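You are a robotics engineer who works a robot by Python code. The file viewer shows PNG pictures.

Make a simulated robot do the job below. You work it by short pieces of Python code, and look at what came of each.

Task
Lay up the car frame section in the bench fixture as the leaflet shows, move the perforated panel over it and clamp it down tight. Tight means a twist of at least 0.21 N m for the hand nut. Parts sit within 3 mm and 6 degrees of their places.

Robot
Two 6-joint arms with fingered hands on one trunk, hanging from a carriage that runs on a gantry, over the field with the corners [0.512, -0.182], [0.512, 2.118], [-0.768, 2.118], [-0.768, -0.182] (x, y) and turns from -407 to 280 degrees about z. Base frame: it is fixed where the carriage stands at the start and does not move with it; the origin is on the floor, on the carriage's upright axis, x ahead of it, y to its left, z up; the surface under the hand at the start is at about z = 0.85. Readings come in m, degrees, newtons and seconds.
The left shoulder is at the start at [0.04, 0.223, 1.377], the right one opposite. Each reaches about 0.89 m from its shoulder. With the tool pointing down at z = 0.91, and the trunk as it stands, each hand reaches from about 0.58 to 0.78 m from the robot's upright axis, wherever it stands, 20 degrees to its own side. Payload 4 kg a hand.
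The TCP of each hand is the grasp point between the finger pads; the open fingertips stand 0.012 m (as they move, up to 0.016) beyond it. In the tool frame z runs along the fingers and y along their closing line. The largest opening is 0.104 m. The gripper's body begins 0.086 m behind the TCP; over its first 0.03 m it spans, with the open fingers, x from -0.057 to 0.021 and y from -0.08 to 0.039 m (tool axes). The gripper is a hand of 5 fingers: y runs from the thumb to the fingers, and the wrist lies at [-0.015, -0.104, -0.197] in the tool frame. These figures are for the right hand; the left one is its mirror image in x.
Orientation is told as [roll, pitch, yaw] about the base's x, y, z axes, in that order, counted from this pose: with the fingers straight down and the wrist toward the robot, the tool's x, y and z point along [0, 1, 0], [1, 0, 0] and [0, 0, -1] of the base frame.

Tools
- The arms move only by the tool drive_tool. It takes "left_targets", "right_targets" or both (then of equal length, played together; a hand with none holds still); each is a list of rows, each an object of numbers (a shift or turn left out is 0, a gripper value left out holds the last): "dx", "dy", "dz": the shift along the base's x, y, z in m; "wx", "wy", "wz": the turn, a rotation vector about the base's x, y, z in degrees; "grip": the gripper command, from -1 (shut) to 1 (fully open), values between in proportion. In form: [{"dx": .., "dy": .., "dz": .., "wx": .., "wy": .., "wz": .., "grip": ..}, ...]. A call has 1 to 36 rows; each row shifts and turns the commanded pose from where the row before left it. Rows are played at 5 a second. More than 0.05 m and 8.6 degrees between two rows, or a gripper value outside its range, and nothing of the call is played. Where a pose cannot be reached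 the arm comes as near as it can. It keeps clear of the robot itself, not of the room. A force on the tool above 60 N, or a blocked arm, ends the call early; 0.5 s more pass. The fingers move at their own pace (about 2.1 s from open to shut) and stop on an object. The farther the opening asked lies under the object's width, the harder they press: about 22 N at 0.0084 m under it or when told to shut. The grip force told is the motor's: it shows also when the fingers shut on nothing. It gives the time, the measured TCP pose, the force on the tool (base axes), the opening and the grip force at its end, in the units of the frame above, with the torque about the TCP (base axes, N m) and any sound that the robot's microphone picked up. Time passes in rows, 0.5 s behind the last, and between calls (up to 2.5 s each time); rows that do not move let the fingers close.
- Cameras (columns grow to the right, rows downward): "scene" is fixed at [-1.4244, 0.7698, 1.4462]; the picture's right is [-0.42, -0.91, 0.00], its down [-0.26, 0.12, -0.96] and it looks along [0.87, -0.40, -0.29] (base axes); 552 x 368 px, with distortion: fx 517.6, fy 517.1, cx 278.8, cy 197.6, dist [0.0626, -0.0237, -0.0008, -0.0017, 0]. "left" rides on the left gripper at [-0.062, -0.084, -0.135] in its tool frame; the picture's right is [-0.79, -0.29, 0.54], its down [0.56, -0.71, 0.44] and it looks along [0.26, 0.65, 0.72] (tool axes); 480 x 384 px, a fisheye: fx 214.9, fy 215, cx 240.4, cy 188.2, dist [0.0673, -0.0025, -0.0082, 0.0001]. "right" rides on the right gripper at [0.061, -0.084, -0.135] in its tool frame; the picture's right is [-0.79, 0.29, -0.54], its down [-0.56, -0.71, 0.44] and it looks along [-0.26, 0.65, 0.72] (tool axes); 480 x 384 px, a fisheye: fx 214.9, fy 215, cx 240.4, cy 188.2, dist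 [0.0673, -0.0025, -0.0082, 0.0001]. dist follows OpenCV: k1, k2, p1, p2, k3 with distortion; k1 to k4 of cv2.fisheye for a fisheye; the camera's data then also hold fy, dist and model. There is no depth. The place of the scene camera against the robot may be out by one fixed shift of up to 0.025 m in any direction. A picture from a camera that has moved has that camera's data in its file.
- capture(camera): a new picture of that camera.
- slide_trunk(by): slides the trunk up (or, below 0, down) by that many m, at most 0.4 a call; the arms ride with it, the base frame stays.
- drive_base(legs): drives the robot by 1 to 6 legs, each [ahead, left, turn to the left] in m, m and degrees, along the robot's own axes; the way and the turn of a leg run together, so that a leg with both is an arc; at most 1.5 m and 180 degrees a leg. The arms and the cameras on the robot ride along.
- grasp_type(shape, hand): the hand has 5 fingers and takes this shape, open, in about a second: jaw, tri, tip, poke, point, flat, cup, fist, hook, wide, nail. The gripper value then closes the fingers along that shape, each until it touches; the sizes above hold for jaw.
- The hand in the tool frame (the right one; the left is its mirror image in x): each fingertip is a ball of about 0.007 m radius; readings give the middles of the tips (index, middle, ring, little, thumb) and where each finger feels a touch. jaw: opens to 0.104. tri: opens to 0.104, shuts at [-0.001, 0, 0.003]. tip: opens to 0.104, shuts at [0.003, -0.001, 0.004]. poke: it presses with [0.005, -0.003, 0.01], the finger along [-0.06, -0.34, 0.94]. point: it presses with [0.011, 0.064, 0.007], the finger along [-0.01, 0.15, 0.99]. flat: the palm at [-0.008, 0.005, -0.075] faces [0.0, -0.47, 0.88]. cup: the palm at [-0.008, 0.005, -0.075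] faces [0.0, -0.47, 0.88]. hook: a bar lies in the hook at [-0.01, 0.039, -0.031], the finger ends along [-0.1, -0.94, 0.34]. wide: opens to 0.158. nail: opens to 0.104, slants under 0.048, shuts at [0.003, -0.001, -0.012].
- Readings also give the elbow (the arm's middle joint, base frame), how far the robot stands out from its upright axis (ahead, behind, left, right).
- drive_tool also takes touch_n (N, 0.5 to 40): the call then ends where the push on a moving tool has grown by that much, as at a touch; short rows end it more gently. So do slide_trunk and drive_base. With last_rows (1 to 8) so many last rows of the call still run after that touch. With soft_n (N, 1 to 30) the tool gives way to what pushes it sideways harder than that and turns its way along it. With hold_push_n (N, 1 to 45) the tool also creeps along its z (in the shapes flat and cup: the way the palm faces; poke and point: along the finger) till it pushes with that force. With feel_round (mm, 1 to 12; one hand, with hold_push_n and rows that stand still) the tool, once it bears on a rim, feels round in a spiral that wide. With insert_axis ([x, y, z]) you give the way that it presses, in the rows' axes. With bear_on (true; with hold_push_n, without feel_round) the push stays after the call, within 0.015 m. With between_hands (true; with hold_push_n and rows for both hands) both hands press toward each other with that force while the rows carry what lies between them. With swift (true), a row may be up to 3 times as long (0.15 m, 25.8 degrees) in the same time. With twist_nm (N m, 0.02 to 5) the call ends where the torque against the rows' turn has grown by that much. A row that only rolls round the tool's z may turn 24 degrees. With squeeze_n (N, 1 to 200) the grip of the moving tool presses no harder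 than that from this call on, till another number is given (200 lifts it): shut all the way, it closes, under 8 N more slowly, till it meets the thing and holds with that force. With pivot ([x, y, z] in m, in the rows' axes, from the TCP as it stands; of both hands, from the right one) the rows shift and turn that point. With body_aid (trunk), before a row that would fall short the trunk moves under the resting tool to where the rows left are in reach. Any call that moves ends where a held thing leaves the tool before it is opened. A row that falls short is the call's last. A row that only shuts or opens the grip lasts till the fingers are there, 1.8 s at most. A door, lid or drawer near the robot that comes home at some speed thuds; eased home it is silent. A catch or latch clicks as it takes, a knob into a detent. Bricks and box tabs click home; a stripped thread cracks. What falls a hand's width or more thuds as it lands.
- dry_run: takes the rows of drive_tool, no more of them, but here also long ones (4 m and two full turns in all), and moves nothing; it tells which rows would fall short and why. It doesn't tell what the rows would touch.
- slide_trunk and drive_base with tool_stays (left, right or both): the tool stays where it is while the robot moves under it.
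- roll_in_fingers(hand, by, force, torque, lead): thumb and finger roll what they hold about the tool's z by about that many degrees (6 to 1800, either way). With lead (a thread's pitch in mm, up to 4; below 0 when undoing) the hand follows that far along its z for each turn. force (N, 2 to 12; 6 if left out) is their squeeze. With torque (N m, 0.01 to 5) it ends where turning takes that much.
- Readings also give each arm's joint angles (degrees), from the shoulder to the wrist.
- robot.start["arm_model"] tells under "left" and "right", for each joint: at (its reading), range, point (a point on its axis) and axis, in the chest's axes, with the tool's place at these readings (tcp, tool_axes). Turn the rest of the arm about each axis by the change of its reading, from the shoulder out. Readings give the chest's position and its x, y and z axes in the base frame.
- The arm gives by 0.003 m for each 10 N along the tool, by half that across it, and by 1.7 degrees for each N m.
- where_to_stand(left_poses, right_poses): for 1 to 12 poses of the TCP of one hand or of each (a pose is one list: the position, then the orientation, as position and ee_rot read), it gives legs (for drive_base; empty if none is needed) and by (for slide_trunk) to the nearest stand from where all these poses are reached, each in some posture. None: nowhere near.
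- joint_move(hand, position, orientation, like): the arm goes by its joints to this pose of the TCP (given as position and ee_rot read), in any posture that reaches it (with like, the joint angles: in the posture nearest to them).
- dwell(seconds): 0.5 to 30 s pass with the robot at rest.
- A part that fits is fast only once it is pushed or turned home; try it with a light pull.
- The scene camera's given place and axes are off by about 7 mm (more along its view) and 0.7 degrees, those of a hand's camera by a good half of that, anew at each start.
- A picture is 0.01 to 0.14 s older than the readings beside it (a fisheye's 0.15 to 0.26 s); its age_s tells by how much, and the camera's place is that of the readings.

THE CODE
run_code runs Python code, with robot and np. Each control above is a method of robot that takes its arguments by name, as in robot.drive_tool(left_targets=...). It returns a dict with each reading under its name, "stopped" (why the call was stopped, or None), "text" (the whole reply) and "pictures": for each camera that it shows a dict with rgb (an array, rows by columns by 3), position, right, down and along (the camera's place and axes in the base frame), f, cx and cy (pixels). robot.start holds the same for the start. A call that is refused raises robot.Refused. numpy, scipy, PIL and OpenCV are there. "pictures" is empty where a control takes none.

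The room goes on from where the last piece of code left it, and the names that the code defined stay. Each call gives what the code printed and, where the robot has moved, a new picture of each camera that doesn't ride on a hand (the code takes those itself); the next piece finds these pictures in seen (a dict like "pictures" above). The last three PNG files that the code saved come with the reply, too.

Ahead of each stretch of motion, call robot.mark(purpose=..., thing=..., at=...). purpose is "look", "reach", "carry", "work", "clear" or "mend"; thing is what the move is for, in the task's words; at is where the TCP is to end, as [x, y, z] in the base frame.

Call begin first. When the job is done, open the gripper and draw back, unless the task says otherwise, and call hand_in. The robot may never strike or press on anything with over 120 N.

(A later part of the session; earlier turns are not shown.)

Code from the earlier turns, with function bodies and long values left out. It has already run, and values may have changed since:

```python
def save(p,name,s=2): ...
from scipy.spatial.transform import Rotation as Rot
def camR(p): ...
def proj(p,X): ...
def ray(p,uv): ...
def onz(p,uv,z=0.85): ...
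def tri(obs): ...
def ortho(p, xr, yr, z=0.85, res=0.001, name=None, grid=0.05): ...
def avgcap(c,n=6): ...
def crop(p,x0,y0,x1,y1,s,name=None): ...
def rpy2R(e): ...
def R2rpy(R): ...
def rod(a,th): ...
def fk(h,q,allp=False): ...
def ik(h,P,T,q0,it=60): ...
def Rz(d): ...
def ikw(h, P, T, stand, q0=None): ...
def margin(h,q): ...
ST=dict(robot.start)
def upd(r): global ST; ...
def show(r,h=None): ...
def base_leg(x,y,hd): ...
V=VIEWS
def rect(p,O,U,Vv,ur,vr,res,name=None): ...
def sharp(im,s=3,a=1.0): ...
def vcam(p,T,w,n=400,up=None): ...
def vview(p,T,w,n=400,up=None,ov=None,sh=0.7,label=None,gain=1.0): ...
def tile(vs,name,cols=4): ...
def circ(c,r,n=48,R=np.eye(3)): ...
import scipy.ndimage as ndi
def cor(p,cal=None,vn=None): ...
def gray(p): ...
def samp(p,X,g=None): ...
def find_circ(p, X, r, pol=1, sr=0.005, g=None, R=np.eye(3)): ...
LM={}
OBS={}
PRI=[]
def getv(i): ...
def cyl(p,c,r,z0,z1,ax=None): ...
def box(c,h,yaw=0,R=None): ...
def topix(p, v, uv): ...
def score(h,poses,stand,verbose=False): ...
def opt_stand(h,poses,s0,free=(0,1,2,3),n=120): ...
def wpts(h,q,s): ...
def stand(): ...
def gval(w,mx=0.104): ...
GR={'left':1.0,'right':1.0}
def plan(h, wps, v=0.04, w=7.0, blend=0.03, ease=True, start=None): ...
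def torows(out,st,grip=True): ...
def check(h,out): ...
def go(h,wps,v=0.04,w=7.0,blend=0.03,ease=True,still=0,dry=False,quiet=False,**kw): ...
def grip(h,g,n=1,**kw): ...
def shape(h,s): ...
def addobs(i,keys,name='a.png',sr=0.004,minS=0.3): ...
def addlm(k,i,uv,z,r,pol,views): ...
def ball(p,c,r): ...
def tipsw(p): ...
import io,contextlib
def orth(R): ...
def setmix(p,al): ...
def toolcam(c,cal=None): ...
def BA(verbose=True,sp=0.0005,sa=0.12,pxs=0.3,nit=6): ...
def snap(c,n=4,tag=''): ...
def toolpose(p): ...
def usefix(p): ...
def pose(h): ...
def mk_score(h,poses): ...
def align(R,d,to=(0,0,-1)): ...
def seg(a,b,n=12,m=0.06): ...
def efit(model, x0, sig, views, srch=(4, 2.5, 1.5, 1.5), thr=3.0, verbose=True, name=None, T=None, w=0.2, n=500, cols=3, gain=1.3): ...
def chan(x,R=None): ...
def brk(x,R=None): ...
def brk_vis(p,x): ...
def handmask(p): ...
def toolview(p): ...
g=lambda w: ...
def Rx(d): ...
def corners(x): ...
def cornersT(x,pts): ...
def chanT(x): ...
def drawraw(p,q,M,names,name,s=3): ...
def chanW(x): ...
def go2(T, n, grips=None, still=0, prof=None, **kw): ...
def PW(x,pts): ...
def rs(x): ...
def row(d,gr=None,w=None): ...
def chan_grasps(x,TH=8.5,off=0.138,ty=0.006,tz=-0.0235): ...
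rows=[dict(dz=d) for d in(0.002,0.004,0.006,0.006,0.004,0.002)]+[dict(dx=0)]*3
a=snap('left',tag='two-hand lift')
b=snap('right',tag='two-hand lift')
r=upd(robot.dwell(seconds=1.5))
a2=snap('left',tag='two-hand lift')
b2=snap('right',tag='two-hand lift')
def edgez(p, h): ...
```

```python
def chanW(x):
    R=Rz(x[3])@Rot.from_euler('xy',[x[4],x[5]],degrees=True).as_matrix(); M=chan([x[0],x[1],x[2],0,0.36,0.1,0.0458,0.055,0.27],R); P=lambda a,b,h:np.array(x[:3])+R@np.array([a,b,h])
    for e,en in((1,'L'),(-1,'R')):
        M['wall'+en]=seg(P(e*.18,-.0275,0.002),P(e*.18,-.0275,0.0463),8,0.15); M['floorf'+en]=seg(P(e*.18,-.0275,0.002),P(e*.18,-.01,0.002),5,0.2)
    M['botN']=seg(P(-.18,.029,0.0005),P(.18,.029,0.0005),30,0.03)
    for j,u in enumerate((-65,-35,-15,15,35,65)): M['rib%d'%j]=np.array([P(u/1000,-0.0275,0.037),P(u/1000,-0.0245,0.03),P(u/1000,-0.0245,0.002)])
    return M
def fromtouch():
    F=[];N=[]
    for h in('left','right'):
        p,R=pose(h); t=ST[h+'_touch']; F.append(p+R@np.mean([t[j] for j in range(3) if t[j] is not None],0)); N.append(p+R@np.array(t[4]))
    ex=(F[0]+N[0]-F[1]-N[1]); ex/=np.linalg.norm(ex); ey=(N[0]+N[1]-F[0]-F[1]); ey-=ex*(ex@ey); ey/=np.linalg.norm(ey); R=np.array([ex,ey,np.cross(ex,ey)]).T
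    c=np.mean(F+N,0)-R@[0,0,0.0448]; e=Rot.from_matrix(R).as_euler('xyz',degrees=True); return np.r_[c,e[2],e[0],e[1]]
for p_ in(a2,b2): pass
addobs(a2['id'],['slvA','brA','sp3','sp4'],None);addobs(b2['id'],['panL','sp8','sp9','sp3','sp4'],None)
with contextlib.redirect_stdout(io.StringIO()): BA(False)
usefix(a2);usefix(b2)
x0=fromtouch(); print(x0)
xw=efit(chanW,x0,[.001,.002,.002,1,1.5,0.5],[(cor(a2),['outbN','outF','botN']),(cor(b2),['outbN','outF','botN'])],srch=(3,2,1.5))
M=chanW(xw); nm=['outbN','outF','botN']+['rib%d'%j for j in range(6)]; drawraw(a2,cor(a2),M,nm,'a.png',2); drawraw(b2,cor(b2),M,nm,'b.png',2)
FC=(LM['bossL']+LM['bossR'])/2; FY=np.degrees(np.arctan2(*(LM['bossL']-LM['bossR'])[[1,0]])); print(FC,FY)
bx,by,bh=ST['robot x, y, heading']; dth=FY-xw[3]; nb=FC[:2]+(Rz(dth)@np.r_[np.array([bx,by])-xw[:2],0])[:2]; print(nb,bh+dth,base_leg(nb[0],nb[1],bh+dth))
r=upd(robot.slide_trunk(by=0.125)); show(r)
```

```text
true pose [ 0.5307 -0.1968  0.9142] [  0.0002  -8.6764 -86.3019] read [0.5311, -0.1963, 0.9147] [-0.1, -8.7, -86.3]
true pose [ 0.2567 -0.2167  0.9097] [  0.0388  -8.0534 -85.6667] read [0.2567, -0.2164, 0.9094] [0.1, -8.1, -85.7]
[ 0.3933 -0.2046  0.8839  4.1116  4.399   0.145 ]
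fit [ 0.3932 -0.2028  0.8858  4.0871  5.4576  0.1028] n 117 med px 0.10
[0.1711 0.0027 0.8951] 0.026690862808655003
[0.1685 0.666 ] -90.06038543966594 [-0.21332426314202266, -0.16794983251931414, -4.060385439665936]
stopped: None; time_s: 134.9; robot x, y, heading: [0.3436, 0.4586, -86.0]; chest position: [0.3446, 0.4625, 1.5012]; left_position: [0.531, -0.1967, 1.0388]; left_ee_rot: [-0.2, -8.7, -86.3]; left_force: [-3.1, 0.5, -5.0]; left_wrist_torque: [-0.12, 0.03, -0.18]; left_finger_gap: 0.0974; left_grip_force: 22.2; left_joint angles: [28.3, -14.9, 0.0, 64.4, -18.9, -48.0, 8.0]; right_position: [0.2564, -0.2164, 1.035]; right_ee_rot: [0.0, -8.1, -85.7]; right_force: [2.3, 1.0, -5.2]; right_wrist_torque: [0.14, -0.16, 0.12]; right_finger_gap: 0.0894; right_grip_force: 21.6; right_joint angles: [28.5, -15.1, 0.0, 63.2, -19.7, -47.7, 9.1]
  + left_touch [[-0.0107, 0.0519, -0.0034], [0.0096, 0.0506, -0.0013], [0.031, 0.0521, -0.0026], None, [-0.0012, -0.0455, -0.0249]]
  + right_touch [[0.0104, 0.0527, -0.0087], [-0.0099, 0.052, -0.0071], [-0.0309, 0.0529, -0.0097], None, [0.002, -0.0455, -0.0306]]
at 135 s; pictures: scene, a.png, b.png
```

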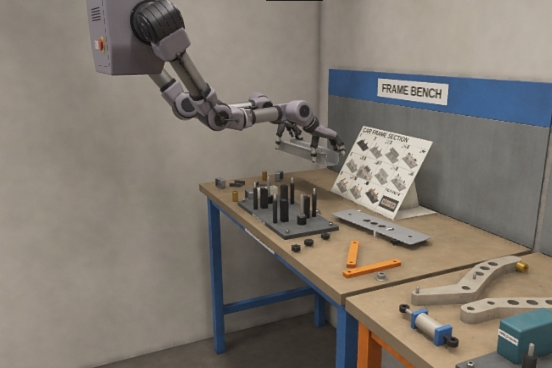

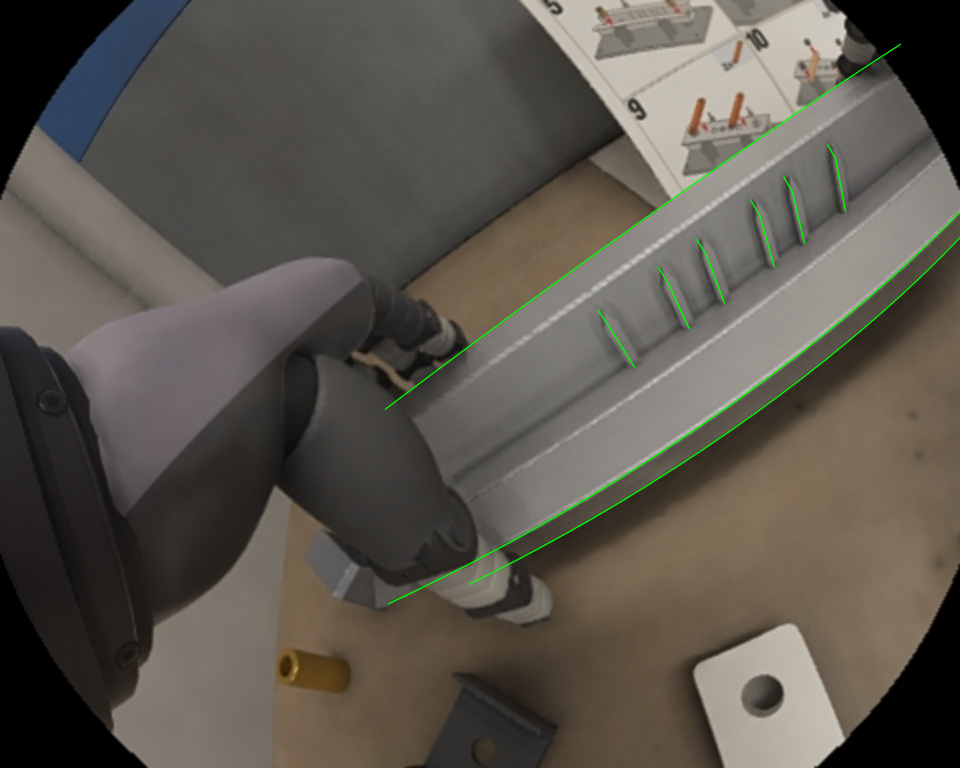

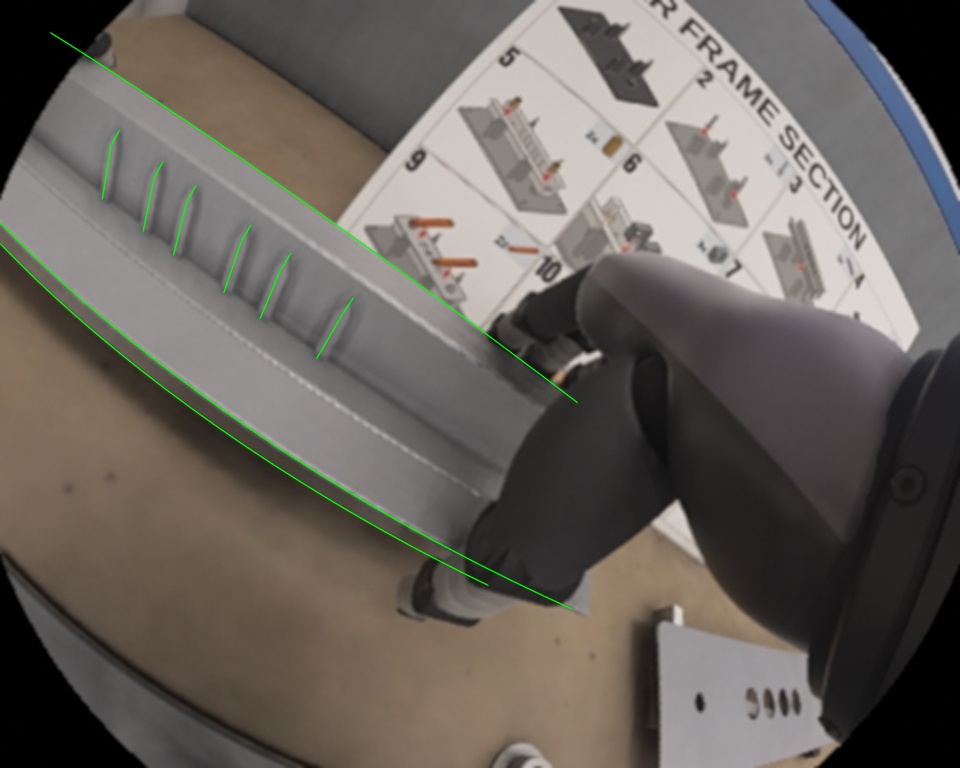

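```python
r=upd(robot.drive_base(legs=[base_leg(nb[0],nb[1],bh+dth)],touch_n=15)); show(r)
a=snap('left',tag='channel over fixture'); b=snap('right',tag='channel over fixture'); save(a,'l.png'); save(b,'r.png')
```

```text
stopped: None; time_s: 141.5; robot x, y, heading: [0.1682, 0.6666, -89.8]; chest position: [0.1703, 0.6674, 1.5009]; left_position: [0.3107, -0.0024, 1.0398]; left_ee_rot: [-0.1, -8.7, -90.3]; left_force: [-1.5, 0.3, -5.3]; left_wrist_torque: [-0.13, 0.07, -0.16]; left_finger_gap: 0.0973; left_grip_force: 21.9; left_joint angles: [28.3, -14.9, 0.0, 64.6, -18.8, -48.1, 8.0]; right_position: [0.0367, -0.0048, 1.0351]; right_ee_rot: [0.1, -8.1, -89.6]; right_force: [1.1, -0.5, -5.6]; right_wrist_torque: [0.12, -0.17, 0.1]; right_finger_gap: 0.089; right_grip_force: 22.0; right_joint angles: [28.6, -15.1, 0.0, 63.2, -19.6, -47.8, 9.0]
  + left_touch [[-0.0112, 0.0523, -0.0031], [0.0104, 0.0512, -0.0016], [0.0303, 0.052, -0.0031], None, [-0.0002, -0.0452, -0.025]]
  + right_touch [[0.0112, 0.0529, -0.0083], [-0.0102, 0.052, -0.0069], [-0.0313, 0.0532, -0.0089], None, [0.0022, -0.0455, -0.0291]]
at 141 s; pictures: scene, l.png, r.png
```

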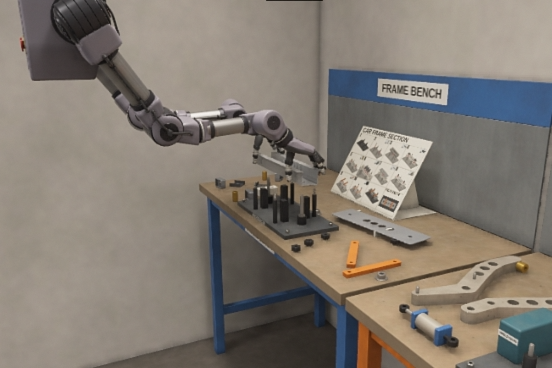

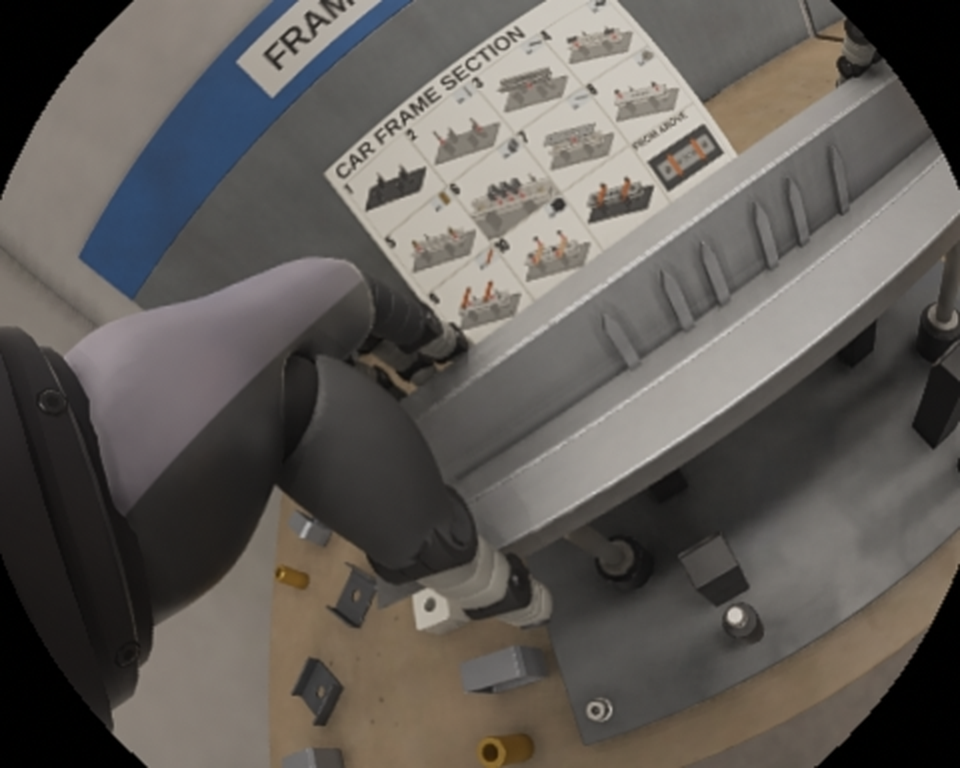

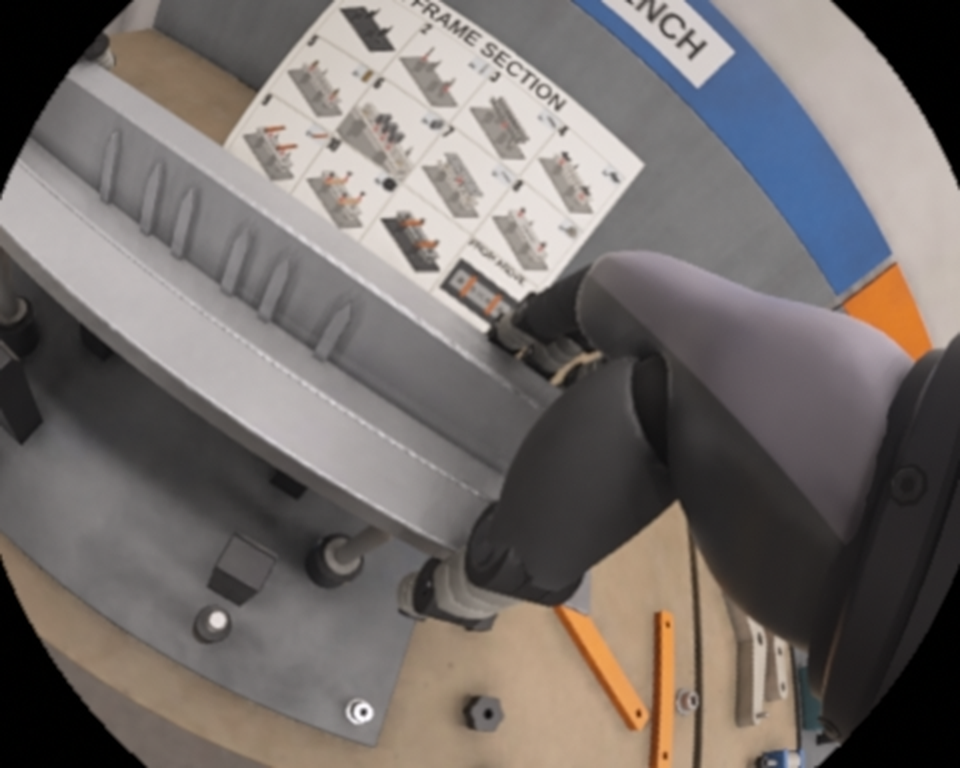

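```python
ts=addobs(a['id'],['scrNL','slvB','brA','brB','slvA','sp1','sp2'],None)+addobs(b['id'],['scrNR','nut1','barA2','barB1'],None)
ts+=addlm('stNL',a['id'],(736,617),0.971,0.004,-1,[6,9,10,11,19,a['id']])
ts+=addlm('stNR',b['id'],(218,621),0.971,0.004,-1,[10,11,12,b['id']])
tile(ts,'b.png',8)
```

```text
stNL out
stNL out
stNL out
stNL out
at 141 s; pictures: b.png
```

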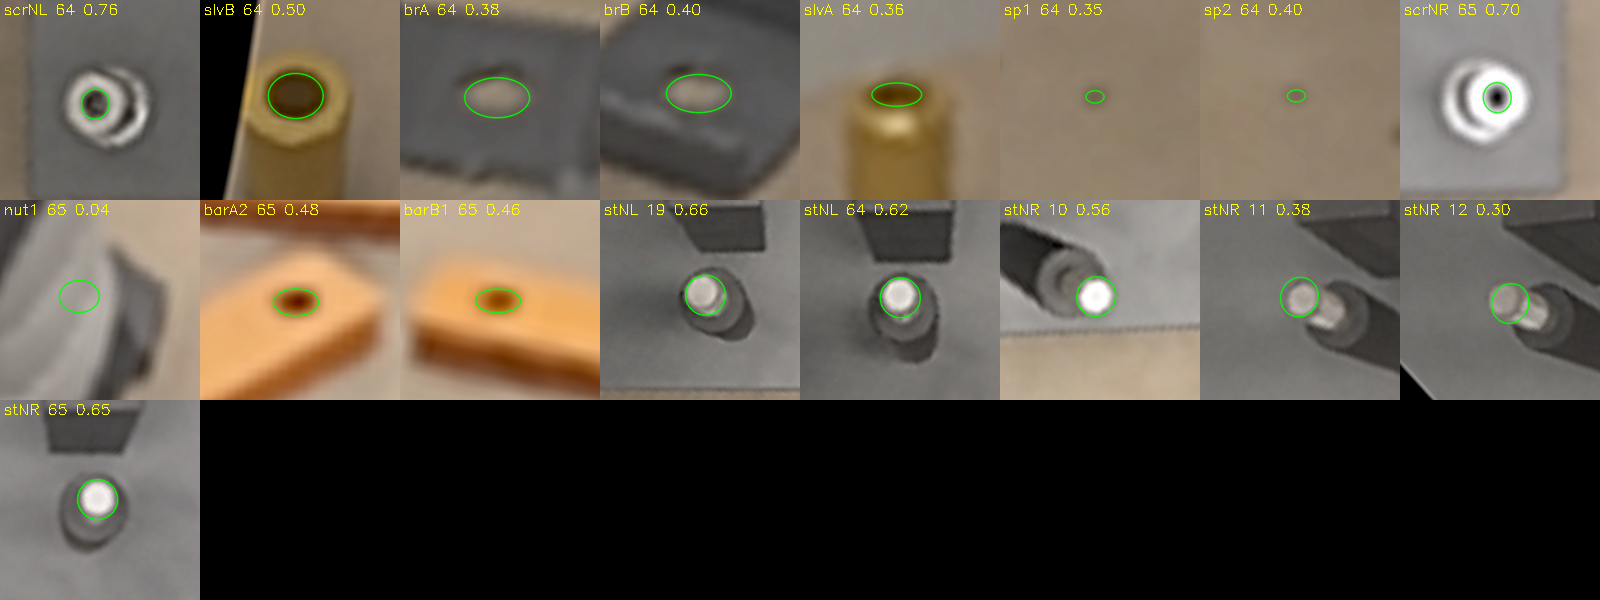

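```python
OBS.pop(('stNR',12),None); addobs(b['id'],['nut2'],None)
PRI.append(lambda L:[(L['stNL'][2]-L['stNR'][2])/0.0002])
BA(False); usefix(a); usefix(b); print(LM['stNL'],LM['stNR'])
def ribx(p,x):
    R=Rz(x[3])@Rot.from_euler('xy',[x[4],x[5]],degrees=True).as_matrix(); u=np.arange(-0.085,0.085,0.0001); h=np.arange(0.012,0.032,0.001)
    U,H=np.meshgrid(u,h); X=np.array(x[:3])+np.stack([U,np.full_like(U,-0.0245),H],-1)@R.T
    pr=samp(p,X).mean(0); pr=pr-ndi.gaussian_filter1d(pr,60)
    tp=sum(np.exp(-((u-c/1000)/0.0028)**4) for c in(-65,-35,-15,15,35,65)); tp-=ndi.gaussian_filter1d(tp,40)
    sc=[np.dot(pr,np.roll(tp,k)) for k in range(-50,51)]; return (np.argmax(sc)-50)*1e-4,max(sc)
def fitchan(a,b):
    x0=fromtouch(); print('touch',x0)
    x=efit(chanW,x0,[.001,.002,.002,1,1.5,0.5],[(cor(a),['outbN','outF','botN']),(cor(b),['outbN','outF','botN'])],srch=(3,2,1.5))
    d=[ribx(cor(p),x) for p in(a,b)]; print('ribs',d); x[:3]+=Rz(x[3])@[np.mean([d[0][0],d[1][0]]),0,0]
    H=PW(x,[[.135,0,0],[-.135,0,0]]); print('hole-pin L',(H[0]-LM['bossL'])*1000,'R',(H[1]-LM['bossR'])*1000); return x
xw=fitchan(a,b)
ts=[]
for p,k in((a,'bossL'),(b,'bossR')):
    p=cor(p); ts.append(vview(p,LM[k]+[0,0,0.04],0.12,500,up=np.array([0,0,1.]),ov=cyl(p,LM[k],0.0055,0.899,0.965),gain=1.6))
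for p,s in((a,1),(b,-1)):
    p=cor(p); ts.append(vview(p,PW(xw,[s*.18,.05,.045]),0.06,500,ov=[PW(xw,[[s*.16,.05,.045],[s*.18,.05,.045],[s*.18,.03,.045]])],gain=1.3))
tile(ts,'a.png',2)
```

```text
left [ 2.65  1.54 -0.49  0.34  0.33 -0.07] sd [0.41 0.41 0.51 0.05 0.05 0.05]
right [ 2.47  1.31  4.64 -0.08 -0.14 -0.16] sd [0.58 0.47 0.57 0.09 0.08 0.06]
v 64 [-0.46 -0.39 -0.13 -0.05  0.08  0.03] n 8 rms 0.15 []
v 65 [-0.11 -0.08  0.2   0.07  0.04 -0.06] n 5 rms 0.19 []
bossL [0.306  0.0027 0.8949] [0.3 0.3 0.8] 5
bossR [0.0362 0.0026 0.8949] [0.4 0.4 0.8] 4
sp1 [0.5689 0.0209 0.8505] [0.4 0.4 0.6] 7
true pose [ 0.3104 -0.0035  1.0399] [ -0.0961  -8.7214 -90.2226] read [0.3107, -0.0024, 1.0398] [-0.1, -8.7, -90.3]
true pose [ 0.036  -0.0048  1.0351] [  0.0273  -7.9964 -89.7234] read [0.0367, -0.0048, 1.0351] [0.1, -8.1, -89.6]
[0.2559 0.0784 0.9698] [0.0866 0.0775 0.9698]
touch [ 0.1736 -0.002   1.0094  0.2159  4.1987 -0.0031]
fit [ 0.1737 -0.0003  1.0106  0.4293  5.6274  0.0227] n 116 med px 0.17
ribs [(np.float64(-0.002), np.float64(3242.7431029527347)), (np.float64(-0.0017000000000000001), np.float64(3050.7493812947314))]
hole-pin L [  0.8491  -2.0457 115.6569] R [  0.5706  -3.9576 115.8031]
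at 141 s; pictures: a.png
```

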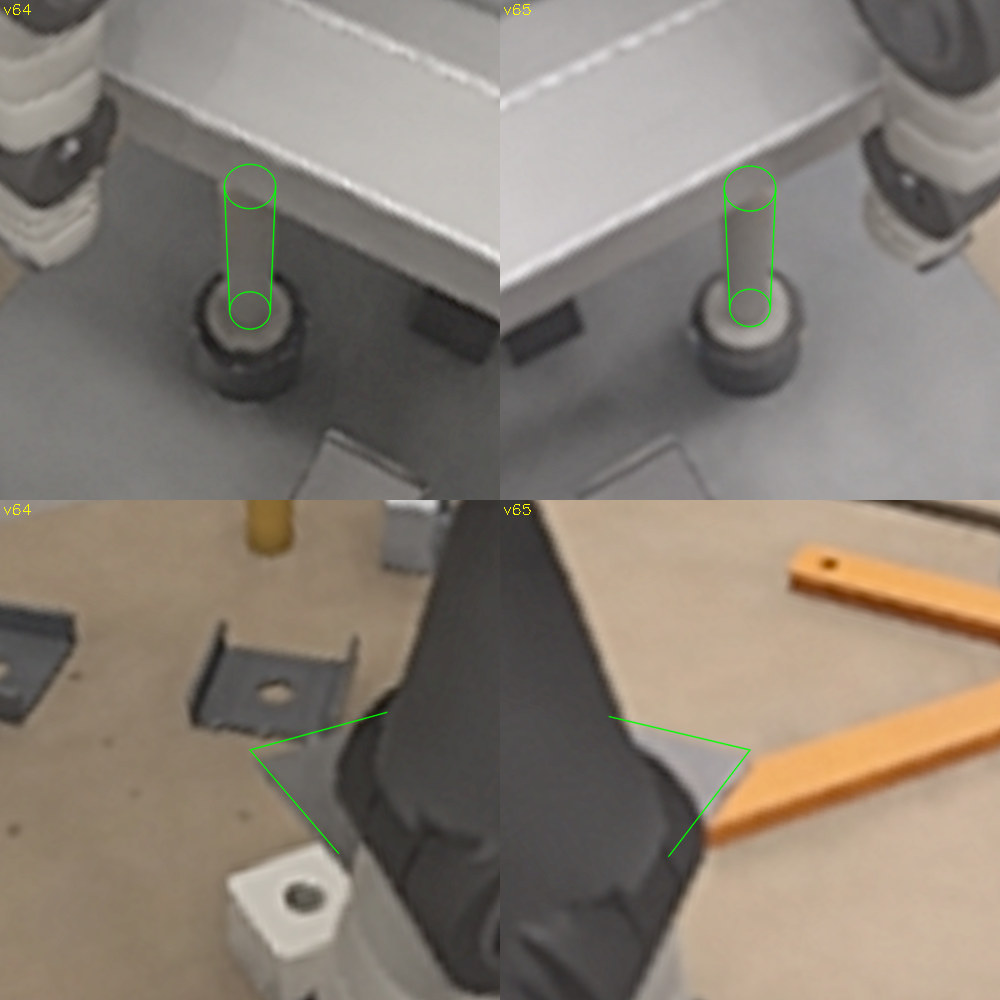

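```python
def Rch(x): return Rz(x[3])@Rot.from_euler('xy',[x[4],x[5]],degrees=True).as_matrix()
def rigid(x,xt):
    D=Rch(xt)@Rch(x).T; T={}
    for h in('left','right'):
        p,R=pose(h); T[h]=(np.array(xt[:3])+D@(p-np.array(x[:3])),D@R)
    return T
def rows2(T,n,prof=None):
    args={}; wt=np.ones(n) if prof is None else np.array(prof,float); u=np.cumsum(wt)/wt.sum()
    for h,(p,R) in T.items():
        p0,R0=pose(h); rv=Rot.from_matrix(R@R0.T).as_rotvec()
        out=[(p0+s*(np.array(p)-p0),Rot.from_rotvec(rv*s).as_matrix()@R0,0) for s in u]; check(h,out); args[h+'_targets']=torows(out,(p0,R0),False)
    return args
xe=np.array([xw[0],-0.001,1.0101,0.33,5.0,0.0]); xt=np.array([FC[0],FC[1],0.977,FY,0,0])
T=rigid(xe,xt); print({h:(T[h][0],R2rpy(T[h][1])) for h in T})
args=rows2(T,8,[0.5,1,1,1,1,1,0.8,0.4]); print(robot.dry_run(**args)['text'])
```

```text
{'left': (array([0.3097, 0.002 , 1.007 ]), array([ -0.0465, -13.7211, -90.5356])), 'right': (array([0.0353, 0.0018, 1.0022]), array([  0.032 , -12.9964, -90.0276]))}
check: rows 8 margin 8 err 0.0000 maxx 0.39 elbow z 1.21 wrist 37 [ 25. -15.   0.  62. -21. -37.  10.]
check: rows 8 margin 8 err 0.0000 maxx 0.06 elbow z 1.21 wrist 37 [ 25. -15.   0.  60. -23. -37.  13.]
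left hand would fall short: row 3, 4, 5, 6, 7 (row 3: the arm would meet the robot's body; short by 0.005 m and 1.0 degrees; the last pose is in reach with the trunk moved by 0.05 m; with body_aid the robot looks for a place from which the rows are in reach)
right hand would fall short: row 2, 3, 4, 5, 6, 7 (row 2: the arm would meet the robot's body; short by 0.005 m and 1.0 degrees; the last pose is in reach with the trunk moved by 0.05 m; with body_aid the robot looks for a place from which the rows are in reach)
left fingertips at the last pose, as now bent (base frame): [[0.298, -0.057, 1.019], [0.319, -0.051, 1.014], [0.34, -0.054, 1.019], [0.363, -0.043, 1.033], [0.311, 0.057, 0.992]]
right fingertips at the last pose, as now bent (base frame): [[0.046, -0.056, 1.014], [0.025, -0.047, 1.009], [0.004, -0.053, 1.014], [-0.017, -0.037, 1.025], [0.035, 0.052, 0.989]]
at 141 s; pictures: scene
```

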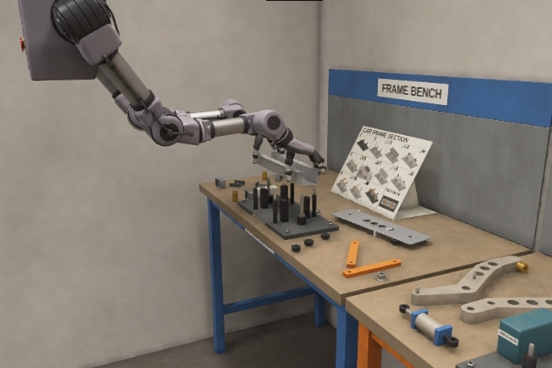

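```python
pl,pr=np.array(ST['left_position']),np.array(ST['right_position'])
r=upd(robot.slide_trunk(by=0.05,tool_stays='both')); show(r); print(np.array(ST['left_position'])-pl,np.array(ST['right_position'])-pr)
args=rows2(T,8,[0.5,1,1,1,1,1,0.8,0.4]); d=robot.dry_run(**args)['text']; print(d)
if 'fall short' not in d:
    r=upd(robot.drive_tool(**args)); show(r)
    a=snap('left',tag='channel over pins'); b=snap('right',tag='channel over pins'); save(a,'l.png'); save(b,'r.png')
    ts=addobs(a['id'],['scrNL','slvB','brA','brB','slvA','sp1','sp2','stNL'],None)+addobs(b['id'],['scrNR','nut2','barA2','barB1','stNR'],None); tile(ts,'b.png',8)
    BA(False); usefix(a); usefix(b); xw=fitchan(a,b)
```

```text
stopped: None; time_s: 143.0; robot x, y, heading: [0.1682, 0.6666, -89.8]; chest position: [0.1691, 0.6671, 1.5514]; left_position: [0.3104, -0.002, 1.0399]; left_ee_rot: [-0.2, -8.9, -90.3]; left_force: [-0.7, -0.7, -5.3]; left_wrist_torque: [-0.16, 0.12, -0.08]; left_finger_gap: 0.0962; left_grip_force: 22.2; left_joint angles: [28.8, -13.5, 0.0, 54.3, -20.1, -38.5, 11.7]; right_position: [0.0367, -0.0047, 1.0346]; right_ee_rot: [0.4, -8.0, -89.5]; right_force: [1.7, 0.4, -5.2]; right_wrist_torque: [0.11, -0.12, 0.13]; right_finger_gap: 0.0895; right_grip_force: 21.7; right_joint angles: [29.6, -13.6, 0.0, 52.2, -20.7, -38.3, 13.0]
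  + left_touch [[-0.0108, 0.0511, -0.0026], [0.0092, 0.0513, 0.0], [0.0312, 0.051, -0.0024], None, [-0.0008, -0.0461, -0.0251]]
  + right_touch [[0.0105, 0.053, -0.0091], [-0.0101, 0.0513, -0.007], [-0.0311, 0.0537, -0.009], None, [0.0025, -0.045, -0.0292]]
[-0.0003  0.0004  0.0001] [ 0.      0.0001 -0.0005]
check: rows 8 margin 10 err 0.0000 maxx 0.39 elbow z 1.26 wrist 26 [ 27. -13.   0.  48. -26. -26.  18.]
check: rows 8 margin 9 err 0.0000 maxx 0.05 elbow z 1.27 wrist 25 [ 27. -13.   0.  46. -29. -25.  22.]
every row is in reach
left fingertips at the last pose, as now bent (base frame): [[0.298, -0.058, 1.018], [0.32, -0.052, 1.014], [0.341, -0.055, 1.018], [0.363, -0.044, 1.033], [0.31, 0.055, 0.992]]
right fingertips at the last pose, as now bent (base frame): [[0.045, -0.056, 1.015], [0.024, -0.047, 1.01], [0.003, -0.052, 1.015], [-0.018, -0.037, 1.026], [0.035, 0.052, 0.99]]
stopped: None; time_s: 145.2; robot x, y, heading: [0.1682, 0.6666, -89.8]; chest position: [0.1691, 0.667, 1.5515]; left_position: [0.3084, 0.002, 1.0081]; left_ee_rot: [-0.1, -13.4, -90.5]; left_force: [-1.4, 0.3, -5.3]; left_wrist_torque: [-0.26, 0.16, -0.27]; left_finger_gap: 0.0956; left_grip_force: 22.2; left_joint angles: [26.9, -12.9, 0.0, 47.7, -26.5, -26.1, 18.5]; right_position: [0.0336, 0.0035, 1.0022]; right_ee_rot: [-0.5, -12.9, -90.1]; right_force: [1.8, 0.3, -5.9]; right_wrist_torque: [0.24, -0.13, 0.18]; right_finger_gap: 0.0896; right_grip_force: 22.2; right_joint angles: [26.9, -13.0, 0.0, 46.4, -29.8, -25.8, 22.0]
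  + left_touch [[-0.011, 0.0509, -0.0007], [0.0099, 0.0505, 0.0009], [0.0311, 0.0505, -0.0002], None, [-0.0003, -0.0478, -0.0245]]
  + right_touch [[0.011, 0.053, -0.0087], [-0.0103, 0.0515, -0.0064], [-0.0307, 0.0531, -0.0094], None, [0.0013, -0.0447, -0.0302]]
  + left joints allow a turn about the tool's z of [0.0, 0.0]
  + right joints allow a turn about the tool's z of [0.0, 0.0]
slvB out
left [ 2.74  1.54 -0.45  0.34  0.33 -0.06] sd [0.4  0.41 0.5  0.05 0.05 0.05]
right [ 2.58  1.14  4.86 -0.12 -0.16 -0.16] sd [0.55 0.46 0.54 0.08 0.08 0.06]
v 66 [-0.13  0.28 -0.17 -0.    0.03  0.  ] n 7 rms 0.21 []
v 67 [ 0.2  -0.69  0.21  0.03 -0.03 -0.04] n 5 rms 0.15 []
bossL [0.3059 0.0027 0.8948] [0.3 0.3 0.8] 5
bossR [0.0362 0.0027 0.8947] [0.4 0.4 0.8] 4
sp1 [0.5689 0.0208 0.8503] [0.4 0.4 0.6] 8
true pose [0.3089 0.0017 1.0068] [ -0.0291 -13.366  -90.4366] read [0.3084, 0.002, 1.0081] [-0.1, -13.4, -90.5]
true pose [0.0345 0.0026 1.0021] [ -0.4935 -12.8206 -90.1239] read [0.0336, 0.0035, 1.0022] [-0.5, -12.9, -90.1]
touch [0.1716 0.0033 0.9755 0.0239 0.2621 0.5367]
fit [ 0.1716  0.0043  0.9769 -0.1483  1.1935  0.4488] n 113 med px 0.10
ribs [(np.float64(-0.0015), np.float64(3454.0576050591776)), (np.float64(-0.0014), np.float64(2930.3569063027253))]
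hole-pin L [-0.7758  1.2044 81.1084] R [-0.9944  1.9653 83.2642]
at 145 s; pictures: scene, l.png, r.png, b.png
```

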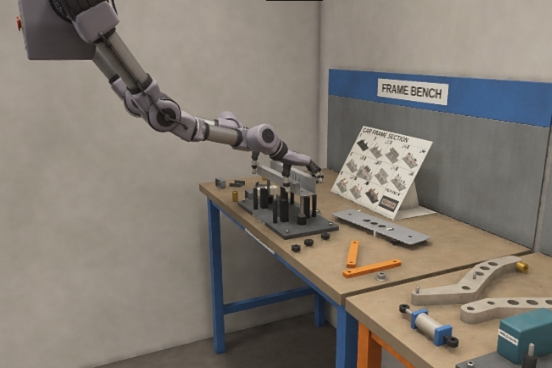

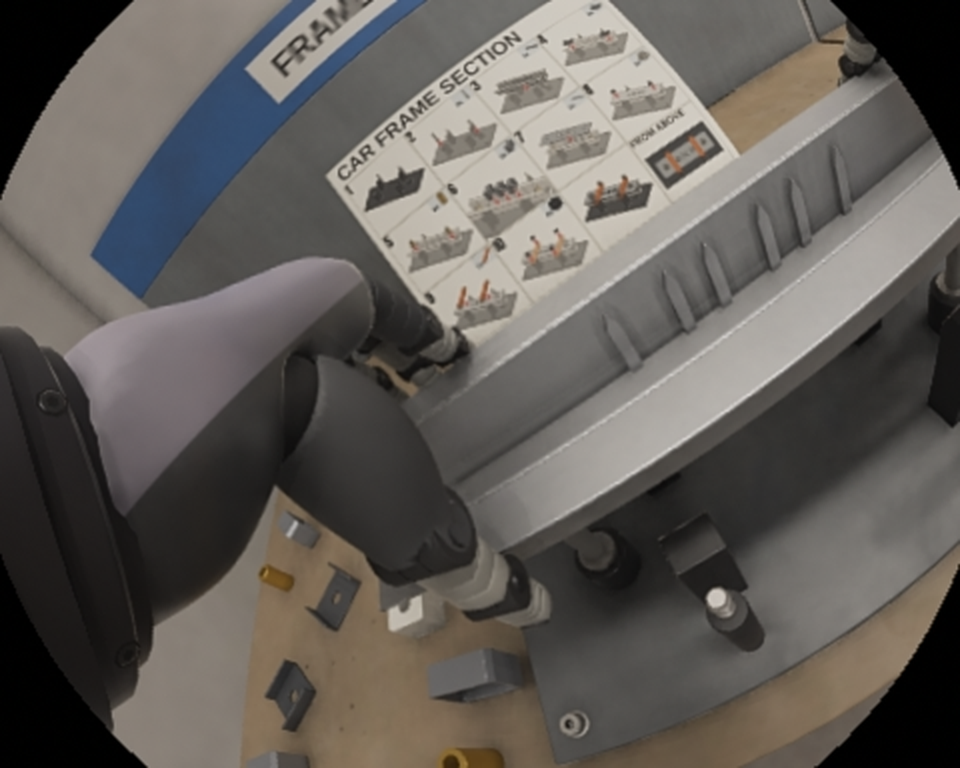

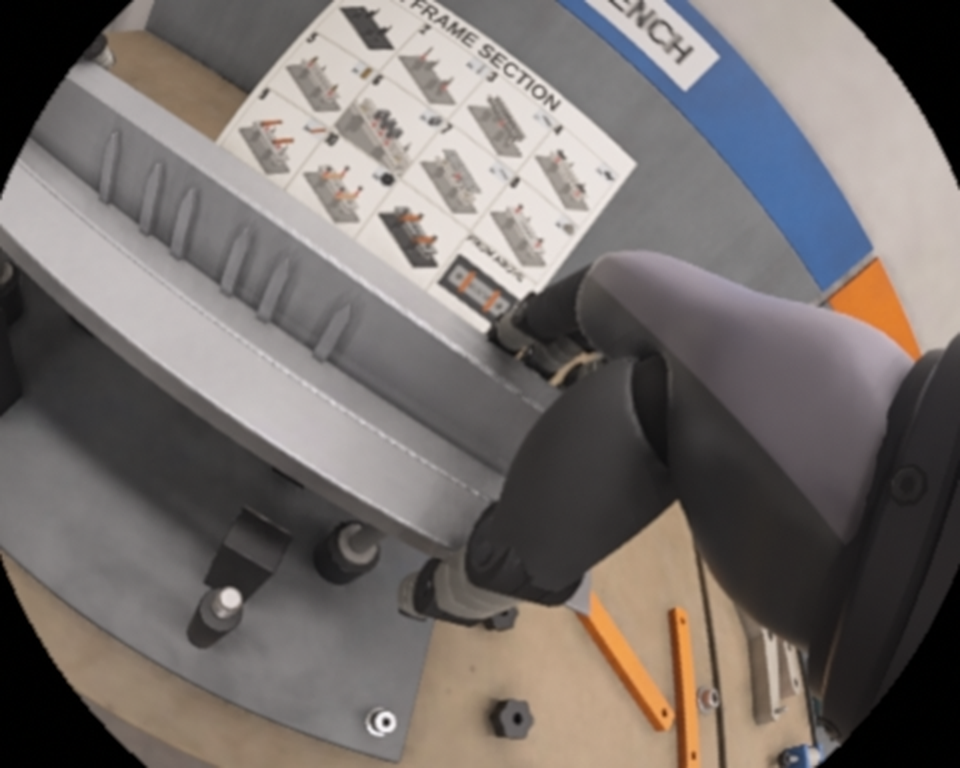

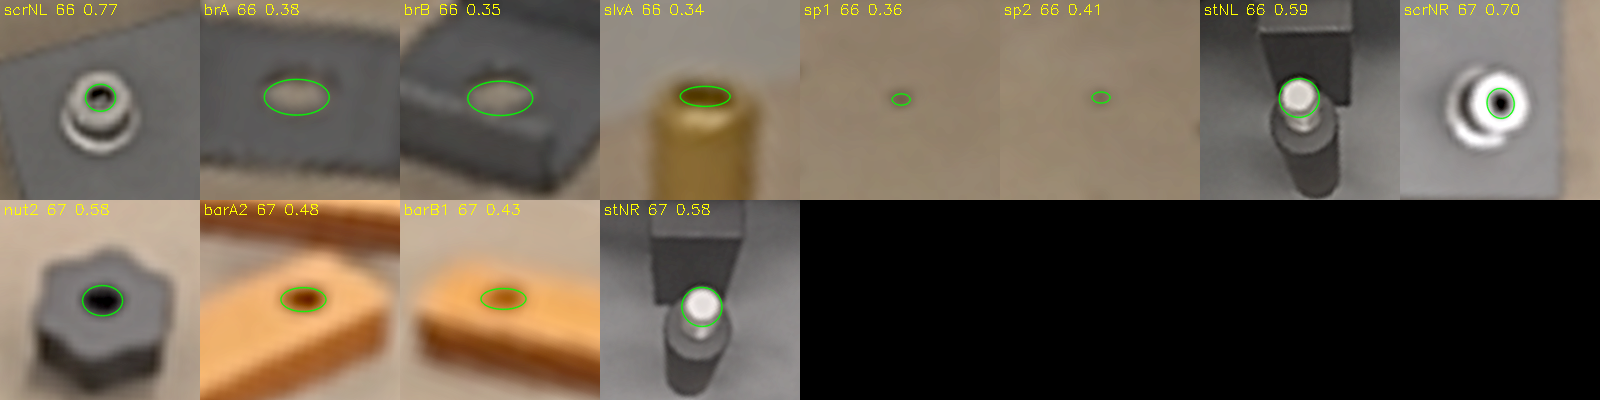

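```python
r=upd(robot.slide_trunk(by=-0.080,touch_n=5)); show(r)
a=snap('left',tag='channel on pins'); b=snap('right',tag='channel on pins'); save(a,'l.png'); save(b,'r.png')
```

```text
stopped: the force on the tool changed by as much as was asked; the commanded pose is now the measured one; time_s: 150.8; robot x, y, heading: [0.1682, 0.6666, -89.8]; chest position: [0.1695, 0.6676, 1.4744]; left_position: [0.3097, 0.001, 0.9312]; left_ee_rot: [0.0, -13.4, -90.4]; left_force: [0.3, 0.6, -3.8]; left_wrist_torque: [-0.21, 0.11, -0.25]; left_finger_gap: 0.0948; left_grip_force: 22.2; left_joint angles: [27.0, -12.9, 0.0, 47.8, -26.6, -26.3, 18.6]; right_position: [0.0343, 0.0028, 0.924]; right_ee_rot: [-0.2, -13.0, -90.2]; right_force: [0.5, -0.1, -4.7]; right_wrist_torque: [0.16, -0.21, 0.2]; right_finger_gap: 0.0893; right_grip_force: 21.9; right_joint angles: [27.0, -13.0, 0.0, 45.9, -30.3, -25.3, 22.8]
  + left_touch [[-0.0112, 0.0513, -0.0022], [0.0099, 0.0507, -0.0002], [0.0316, 0.0507, -0.0002], None, [-0.0003, -0.0471, -0.0231]]
  + right_touch [[0.0112, 0.0527, -0.0091], [-0.0109, 0.0523, -0.007], [-0.0317, 0.0526, -0.0078], None, [0.0019, -0.0451, -0.0294]]
at 151 s; pictures: scene, l.png, r.png
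```

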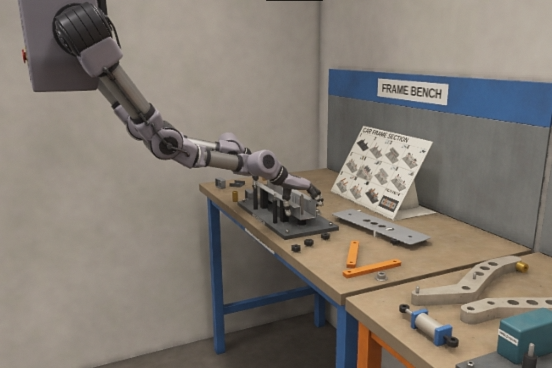

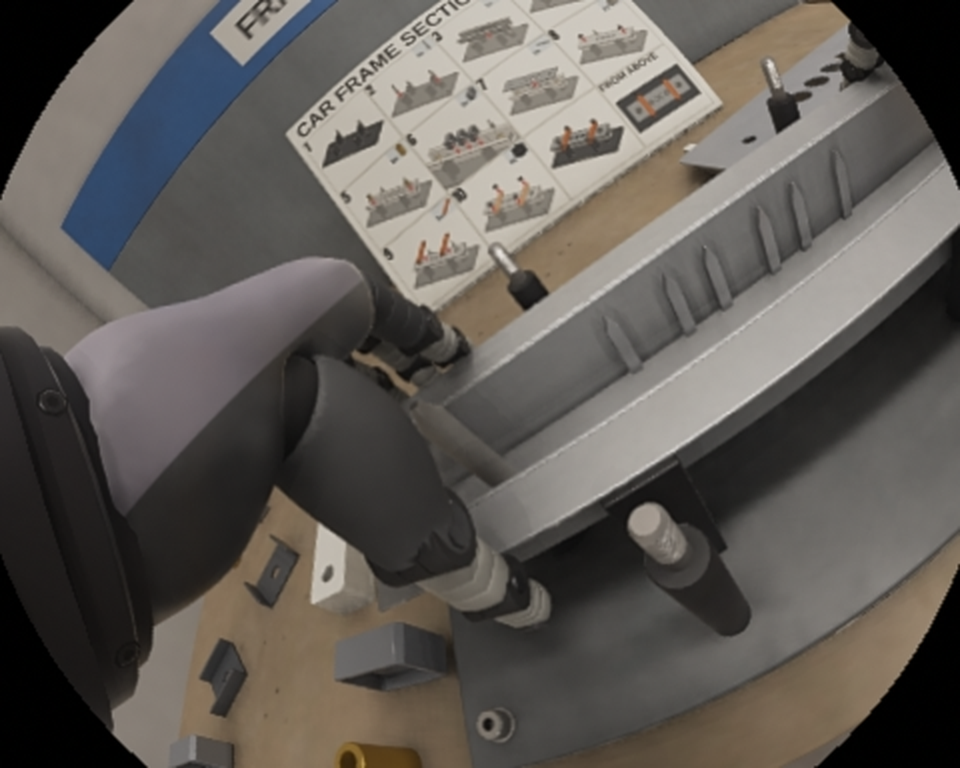

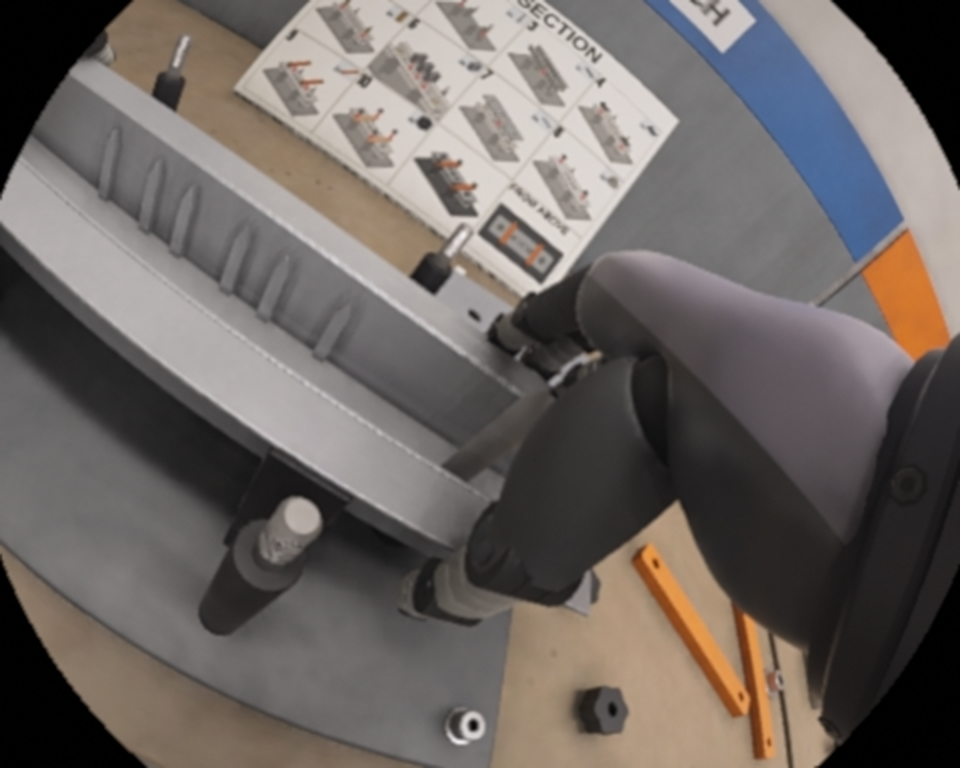

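```python
r=upd(robot.slide_trunk(by=-0.003)); show(r)
robot.mark(purpose='clear',thing='hat channel',at=[0.33,0.0,1.03])
rows=[dict(grip=g(0.128))]+[dict(dx=0)]*4
r=upd(robot.drive_tool(left_targets=rows,right_targets=rows)); GR['left']=GR['right']=g(0.128); show(r)
def both(Lw,Rw,v=0.035,w=7,blend=0.015,dry=False,**kw):
    args={};outs={}
    for h,wp in(('left',Lw),('right',Rw)):
        out,st=plan(h,wp,v,w,blend); assert check(h,out); ug=any(len(x)>2 and x[2] is not None for x in wp); args[h+'_targets']=torows(out,st,ug); outs[h]=(out,ug)
    n=max(len(x) for x in args.values())
    for k in args: args[k]+=[dict(dx=0)]*(n-len(args[k]))
    d=robot.dry_run(**args)['text']
    if dry or 'fall short' in d: print(d); return None
    r=upd(robot.drive_tool(**args,**kw)); show(r)
    for h,(out,ug) in outs.items():
        if ug: GR[h]=out[-1][2]
    return r
pl,_=pose('left');pr,_=pose('right')
both([(pl+[0.008,0,0.085],None,None),([0.42,0.0,1.06],-100,None)],[(pr+[-0.008,0,0.09],None,None),([-0.10,0.06,1.16],-90,None)],dry=True)
```

```text
stopped: None; time_s: 151.7; robot x, y, heading: [0.1682, 0.6666, -89.8]; chest position: [0.1693, 0.6674, 1.4746]; left_position: [0.3098, 0.0003, 0.9299]; left_ee_rot: [0.0, -13.6, -90.3]; left_force: [-0.9, 0.3, 1.4]; left_wrist_torque: [-0.31, 0.09, -0.14]; left_finger_gap: 0.0946; left_grip_force: 21.4; left_joint angles: [26.9, -12.9, 0.0, 47.6, -26.9, -25.9, 18.9]; right_position: [0.0344, 0.0019, 0.923]; right_ee_rot: [-0.2, -13.3, -90.2]; right_force: [-0.4, 3.1, 1.9]; right_wrist_torque: [0.1, -0.19, 0.29]; right_finger_gap: 0.0894; right_grip_force: 21.8; right_joint angles: [27.2, -12.9, 0.0, 45.2, -30.8, -24.5, 23.3]
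  + left_touch [[-0.0111, 0.0509, -0.0021], [0.0104, 0.0495, -0.0011], [0.0309, 0.05, 0.0], None, [-0.0008, -0.0468, -0.0255]]
  + right_touch [[0.0114, 0.0534, -0.0085], [-0.0105, 0.0525, -0.0064], [-0.0313, 0.0525, -0.0074], None, [0.0009, -0.0448, -0.0306]]
stopped: None; time_s: 154.9; robot x, y, heading: [0.1682, 0.6666, -89.8]; chest position: [0.1695, 0.6671, 1.4745]; left_position: [0.3094, 0.0006, 0.9319]; left_ee_rot: [0.0, -13.4, -90.3]; left_force: [0.4, 0.4, -1.5]; left_wrist_torque: [-0.01, 0.0, -0.03]; left_finger_gap: 0.128; left_grip_force: 0.1; left_joint angles: [26.8, -13.0, 0.0, 48.0, -26.7, -26.4, 18.7]; right_position: [0.0346, 0.0015, 0.9235]; right_ee_rot: [-0.2, -13.2, -90.2]; right_force: [-0.3, -0.2, 0.0]; right_wrist_torque: [0.03, 0.0, -0.02]; right_finger_gap: 0.129; right_grip_force: 0.0; right_joint angles: [27.1, -12.9, 0.0, 45.4, -30.5, -24.7, 23.1]
  + left_mean force [0.13, 0.4, -0.26]
  + right_mean force [-0.59, 0.83, -0.06]
  + left joints allow a turn about the tool's z of [0.0, 0.0]
  + right joints allow a turn about the tool's z of [0.0, 0.0]
check: rows 7 margin 9 err 0.0000 maxx 0.45 elbow z 1.18 wrist 30 [ 35.  -0.   0.  71.   6. -69. -10.]
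check: rows 10 margin 8 err 0.0000 maxx 0.05 elbow z 1.18 wrist 29 [ 30.   0.   0.  98.  -0. -91.   0.]
left hand would fall short: row 2, 3 (row 2: the arm would meet the robot's body; short by 0.007 m and 0.0 degrees; another posture of the arm reaches the last pose; with body_aid the robot looks for a place from which the rows are in reach)
right hand would fall short: row 2, 3 (row 2: the arm would meet the robot's body; short by 0.016 m and 0.0 degrees; another posture of the arm reaches the last pose; with body_aid the robot looks for a place from which the rows are in reach)
left fingertips at the last pose, as now bent (base frame): [[0.396, -0.068, 1.06], [0.417, -0.073, 1.06], [0.439, -0.076, 1.063], [0.464, -0.073, 1.08], [0.432, 0.069, 1.06]]
right fingertips at the last pose, as now bent (base frame): [[-0.088, -0.01, 1.163], [-0.11, -0.011, 1.161], [-0.132, -0.011, 1.165], [-0.156, -0.003, 1.182], [-0.099, 0.132, 1.162]]
at 155 s; pictures: scene
```

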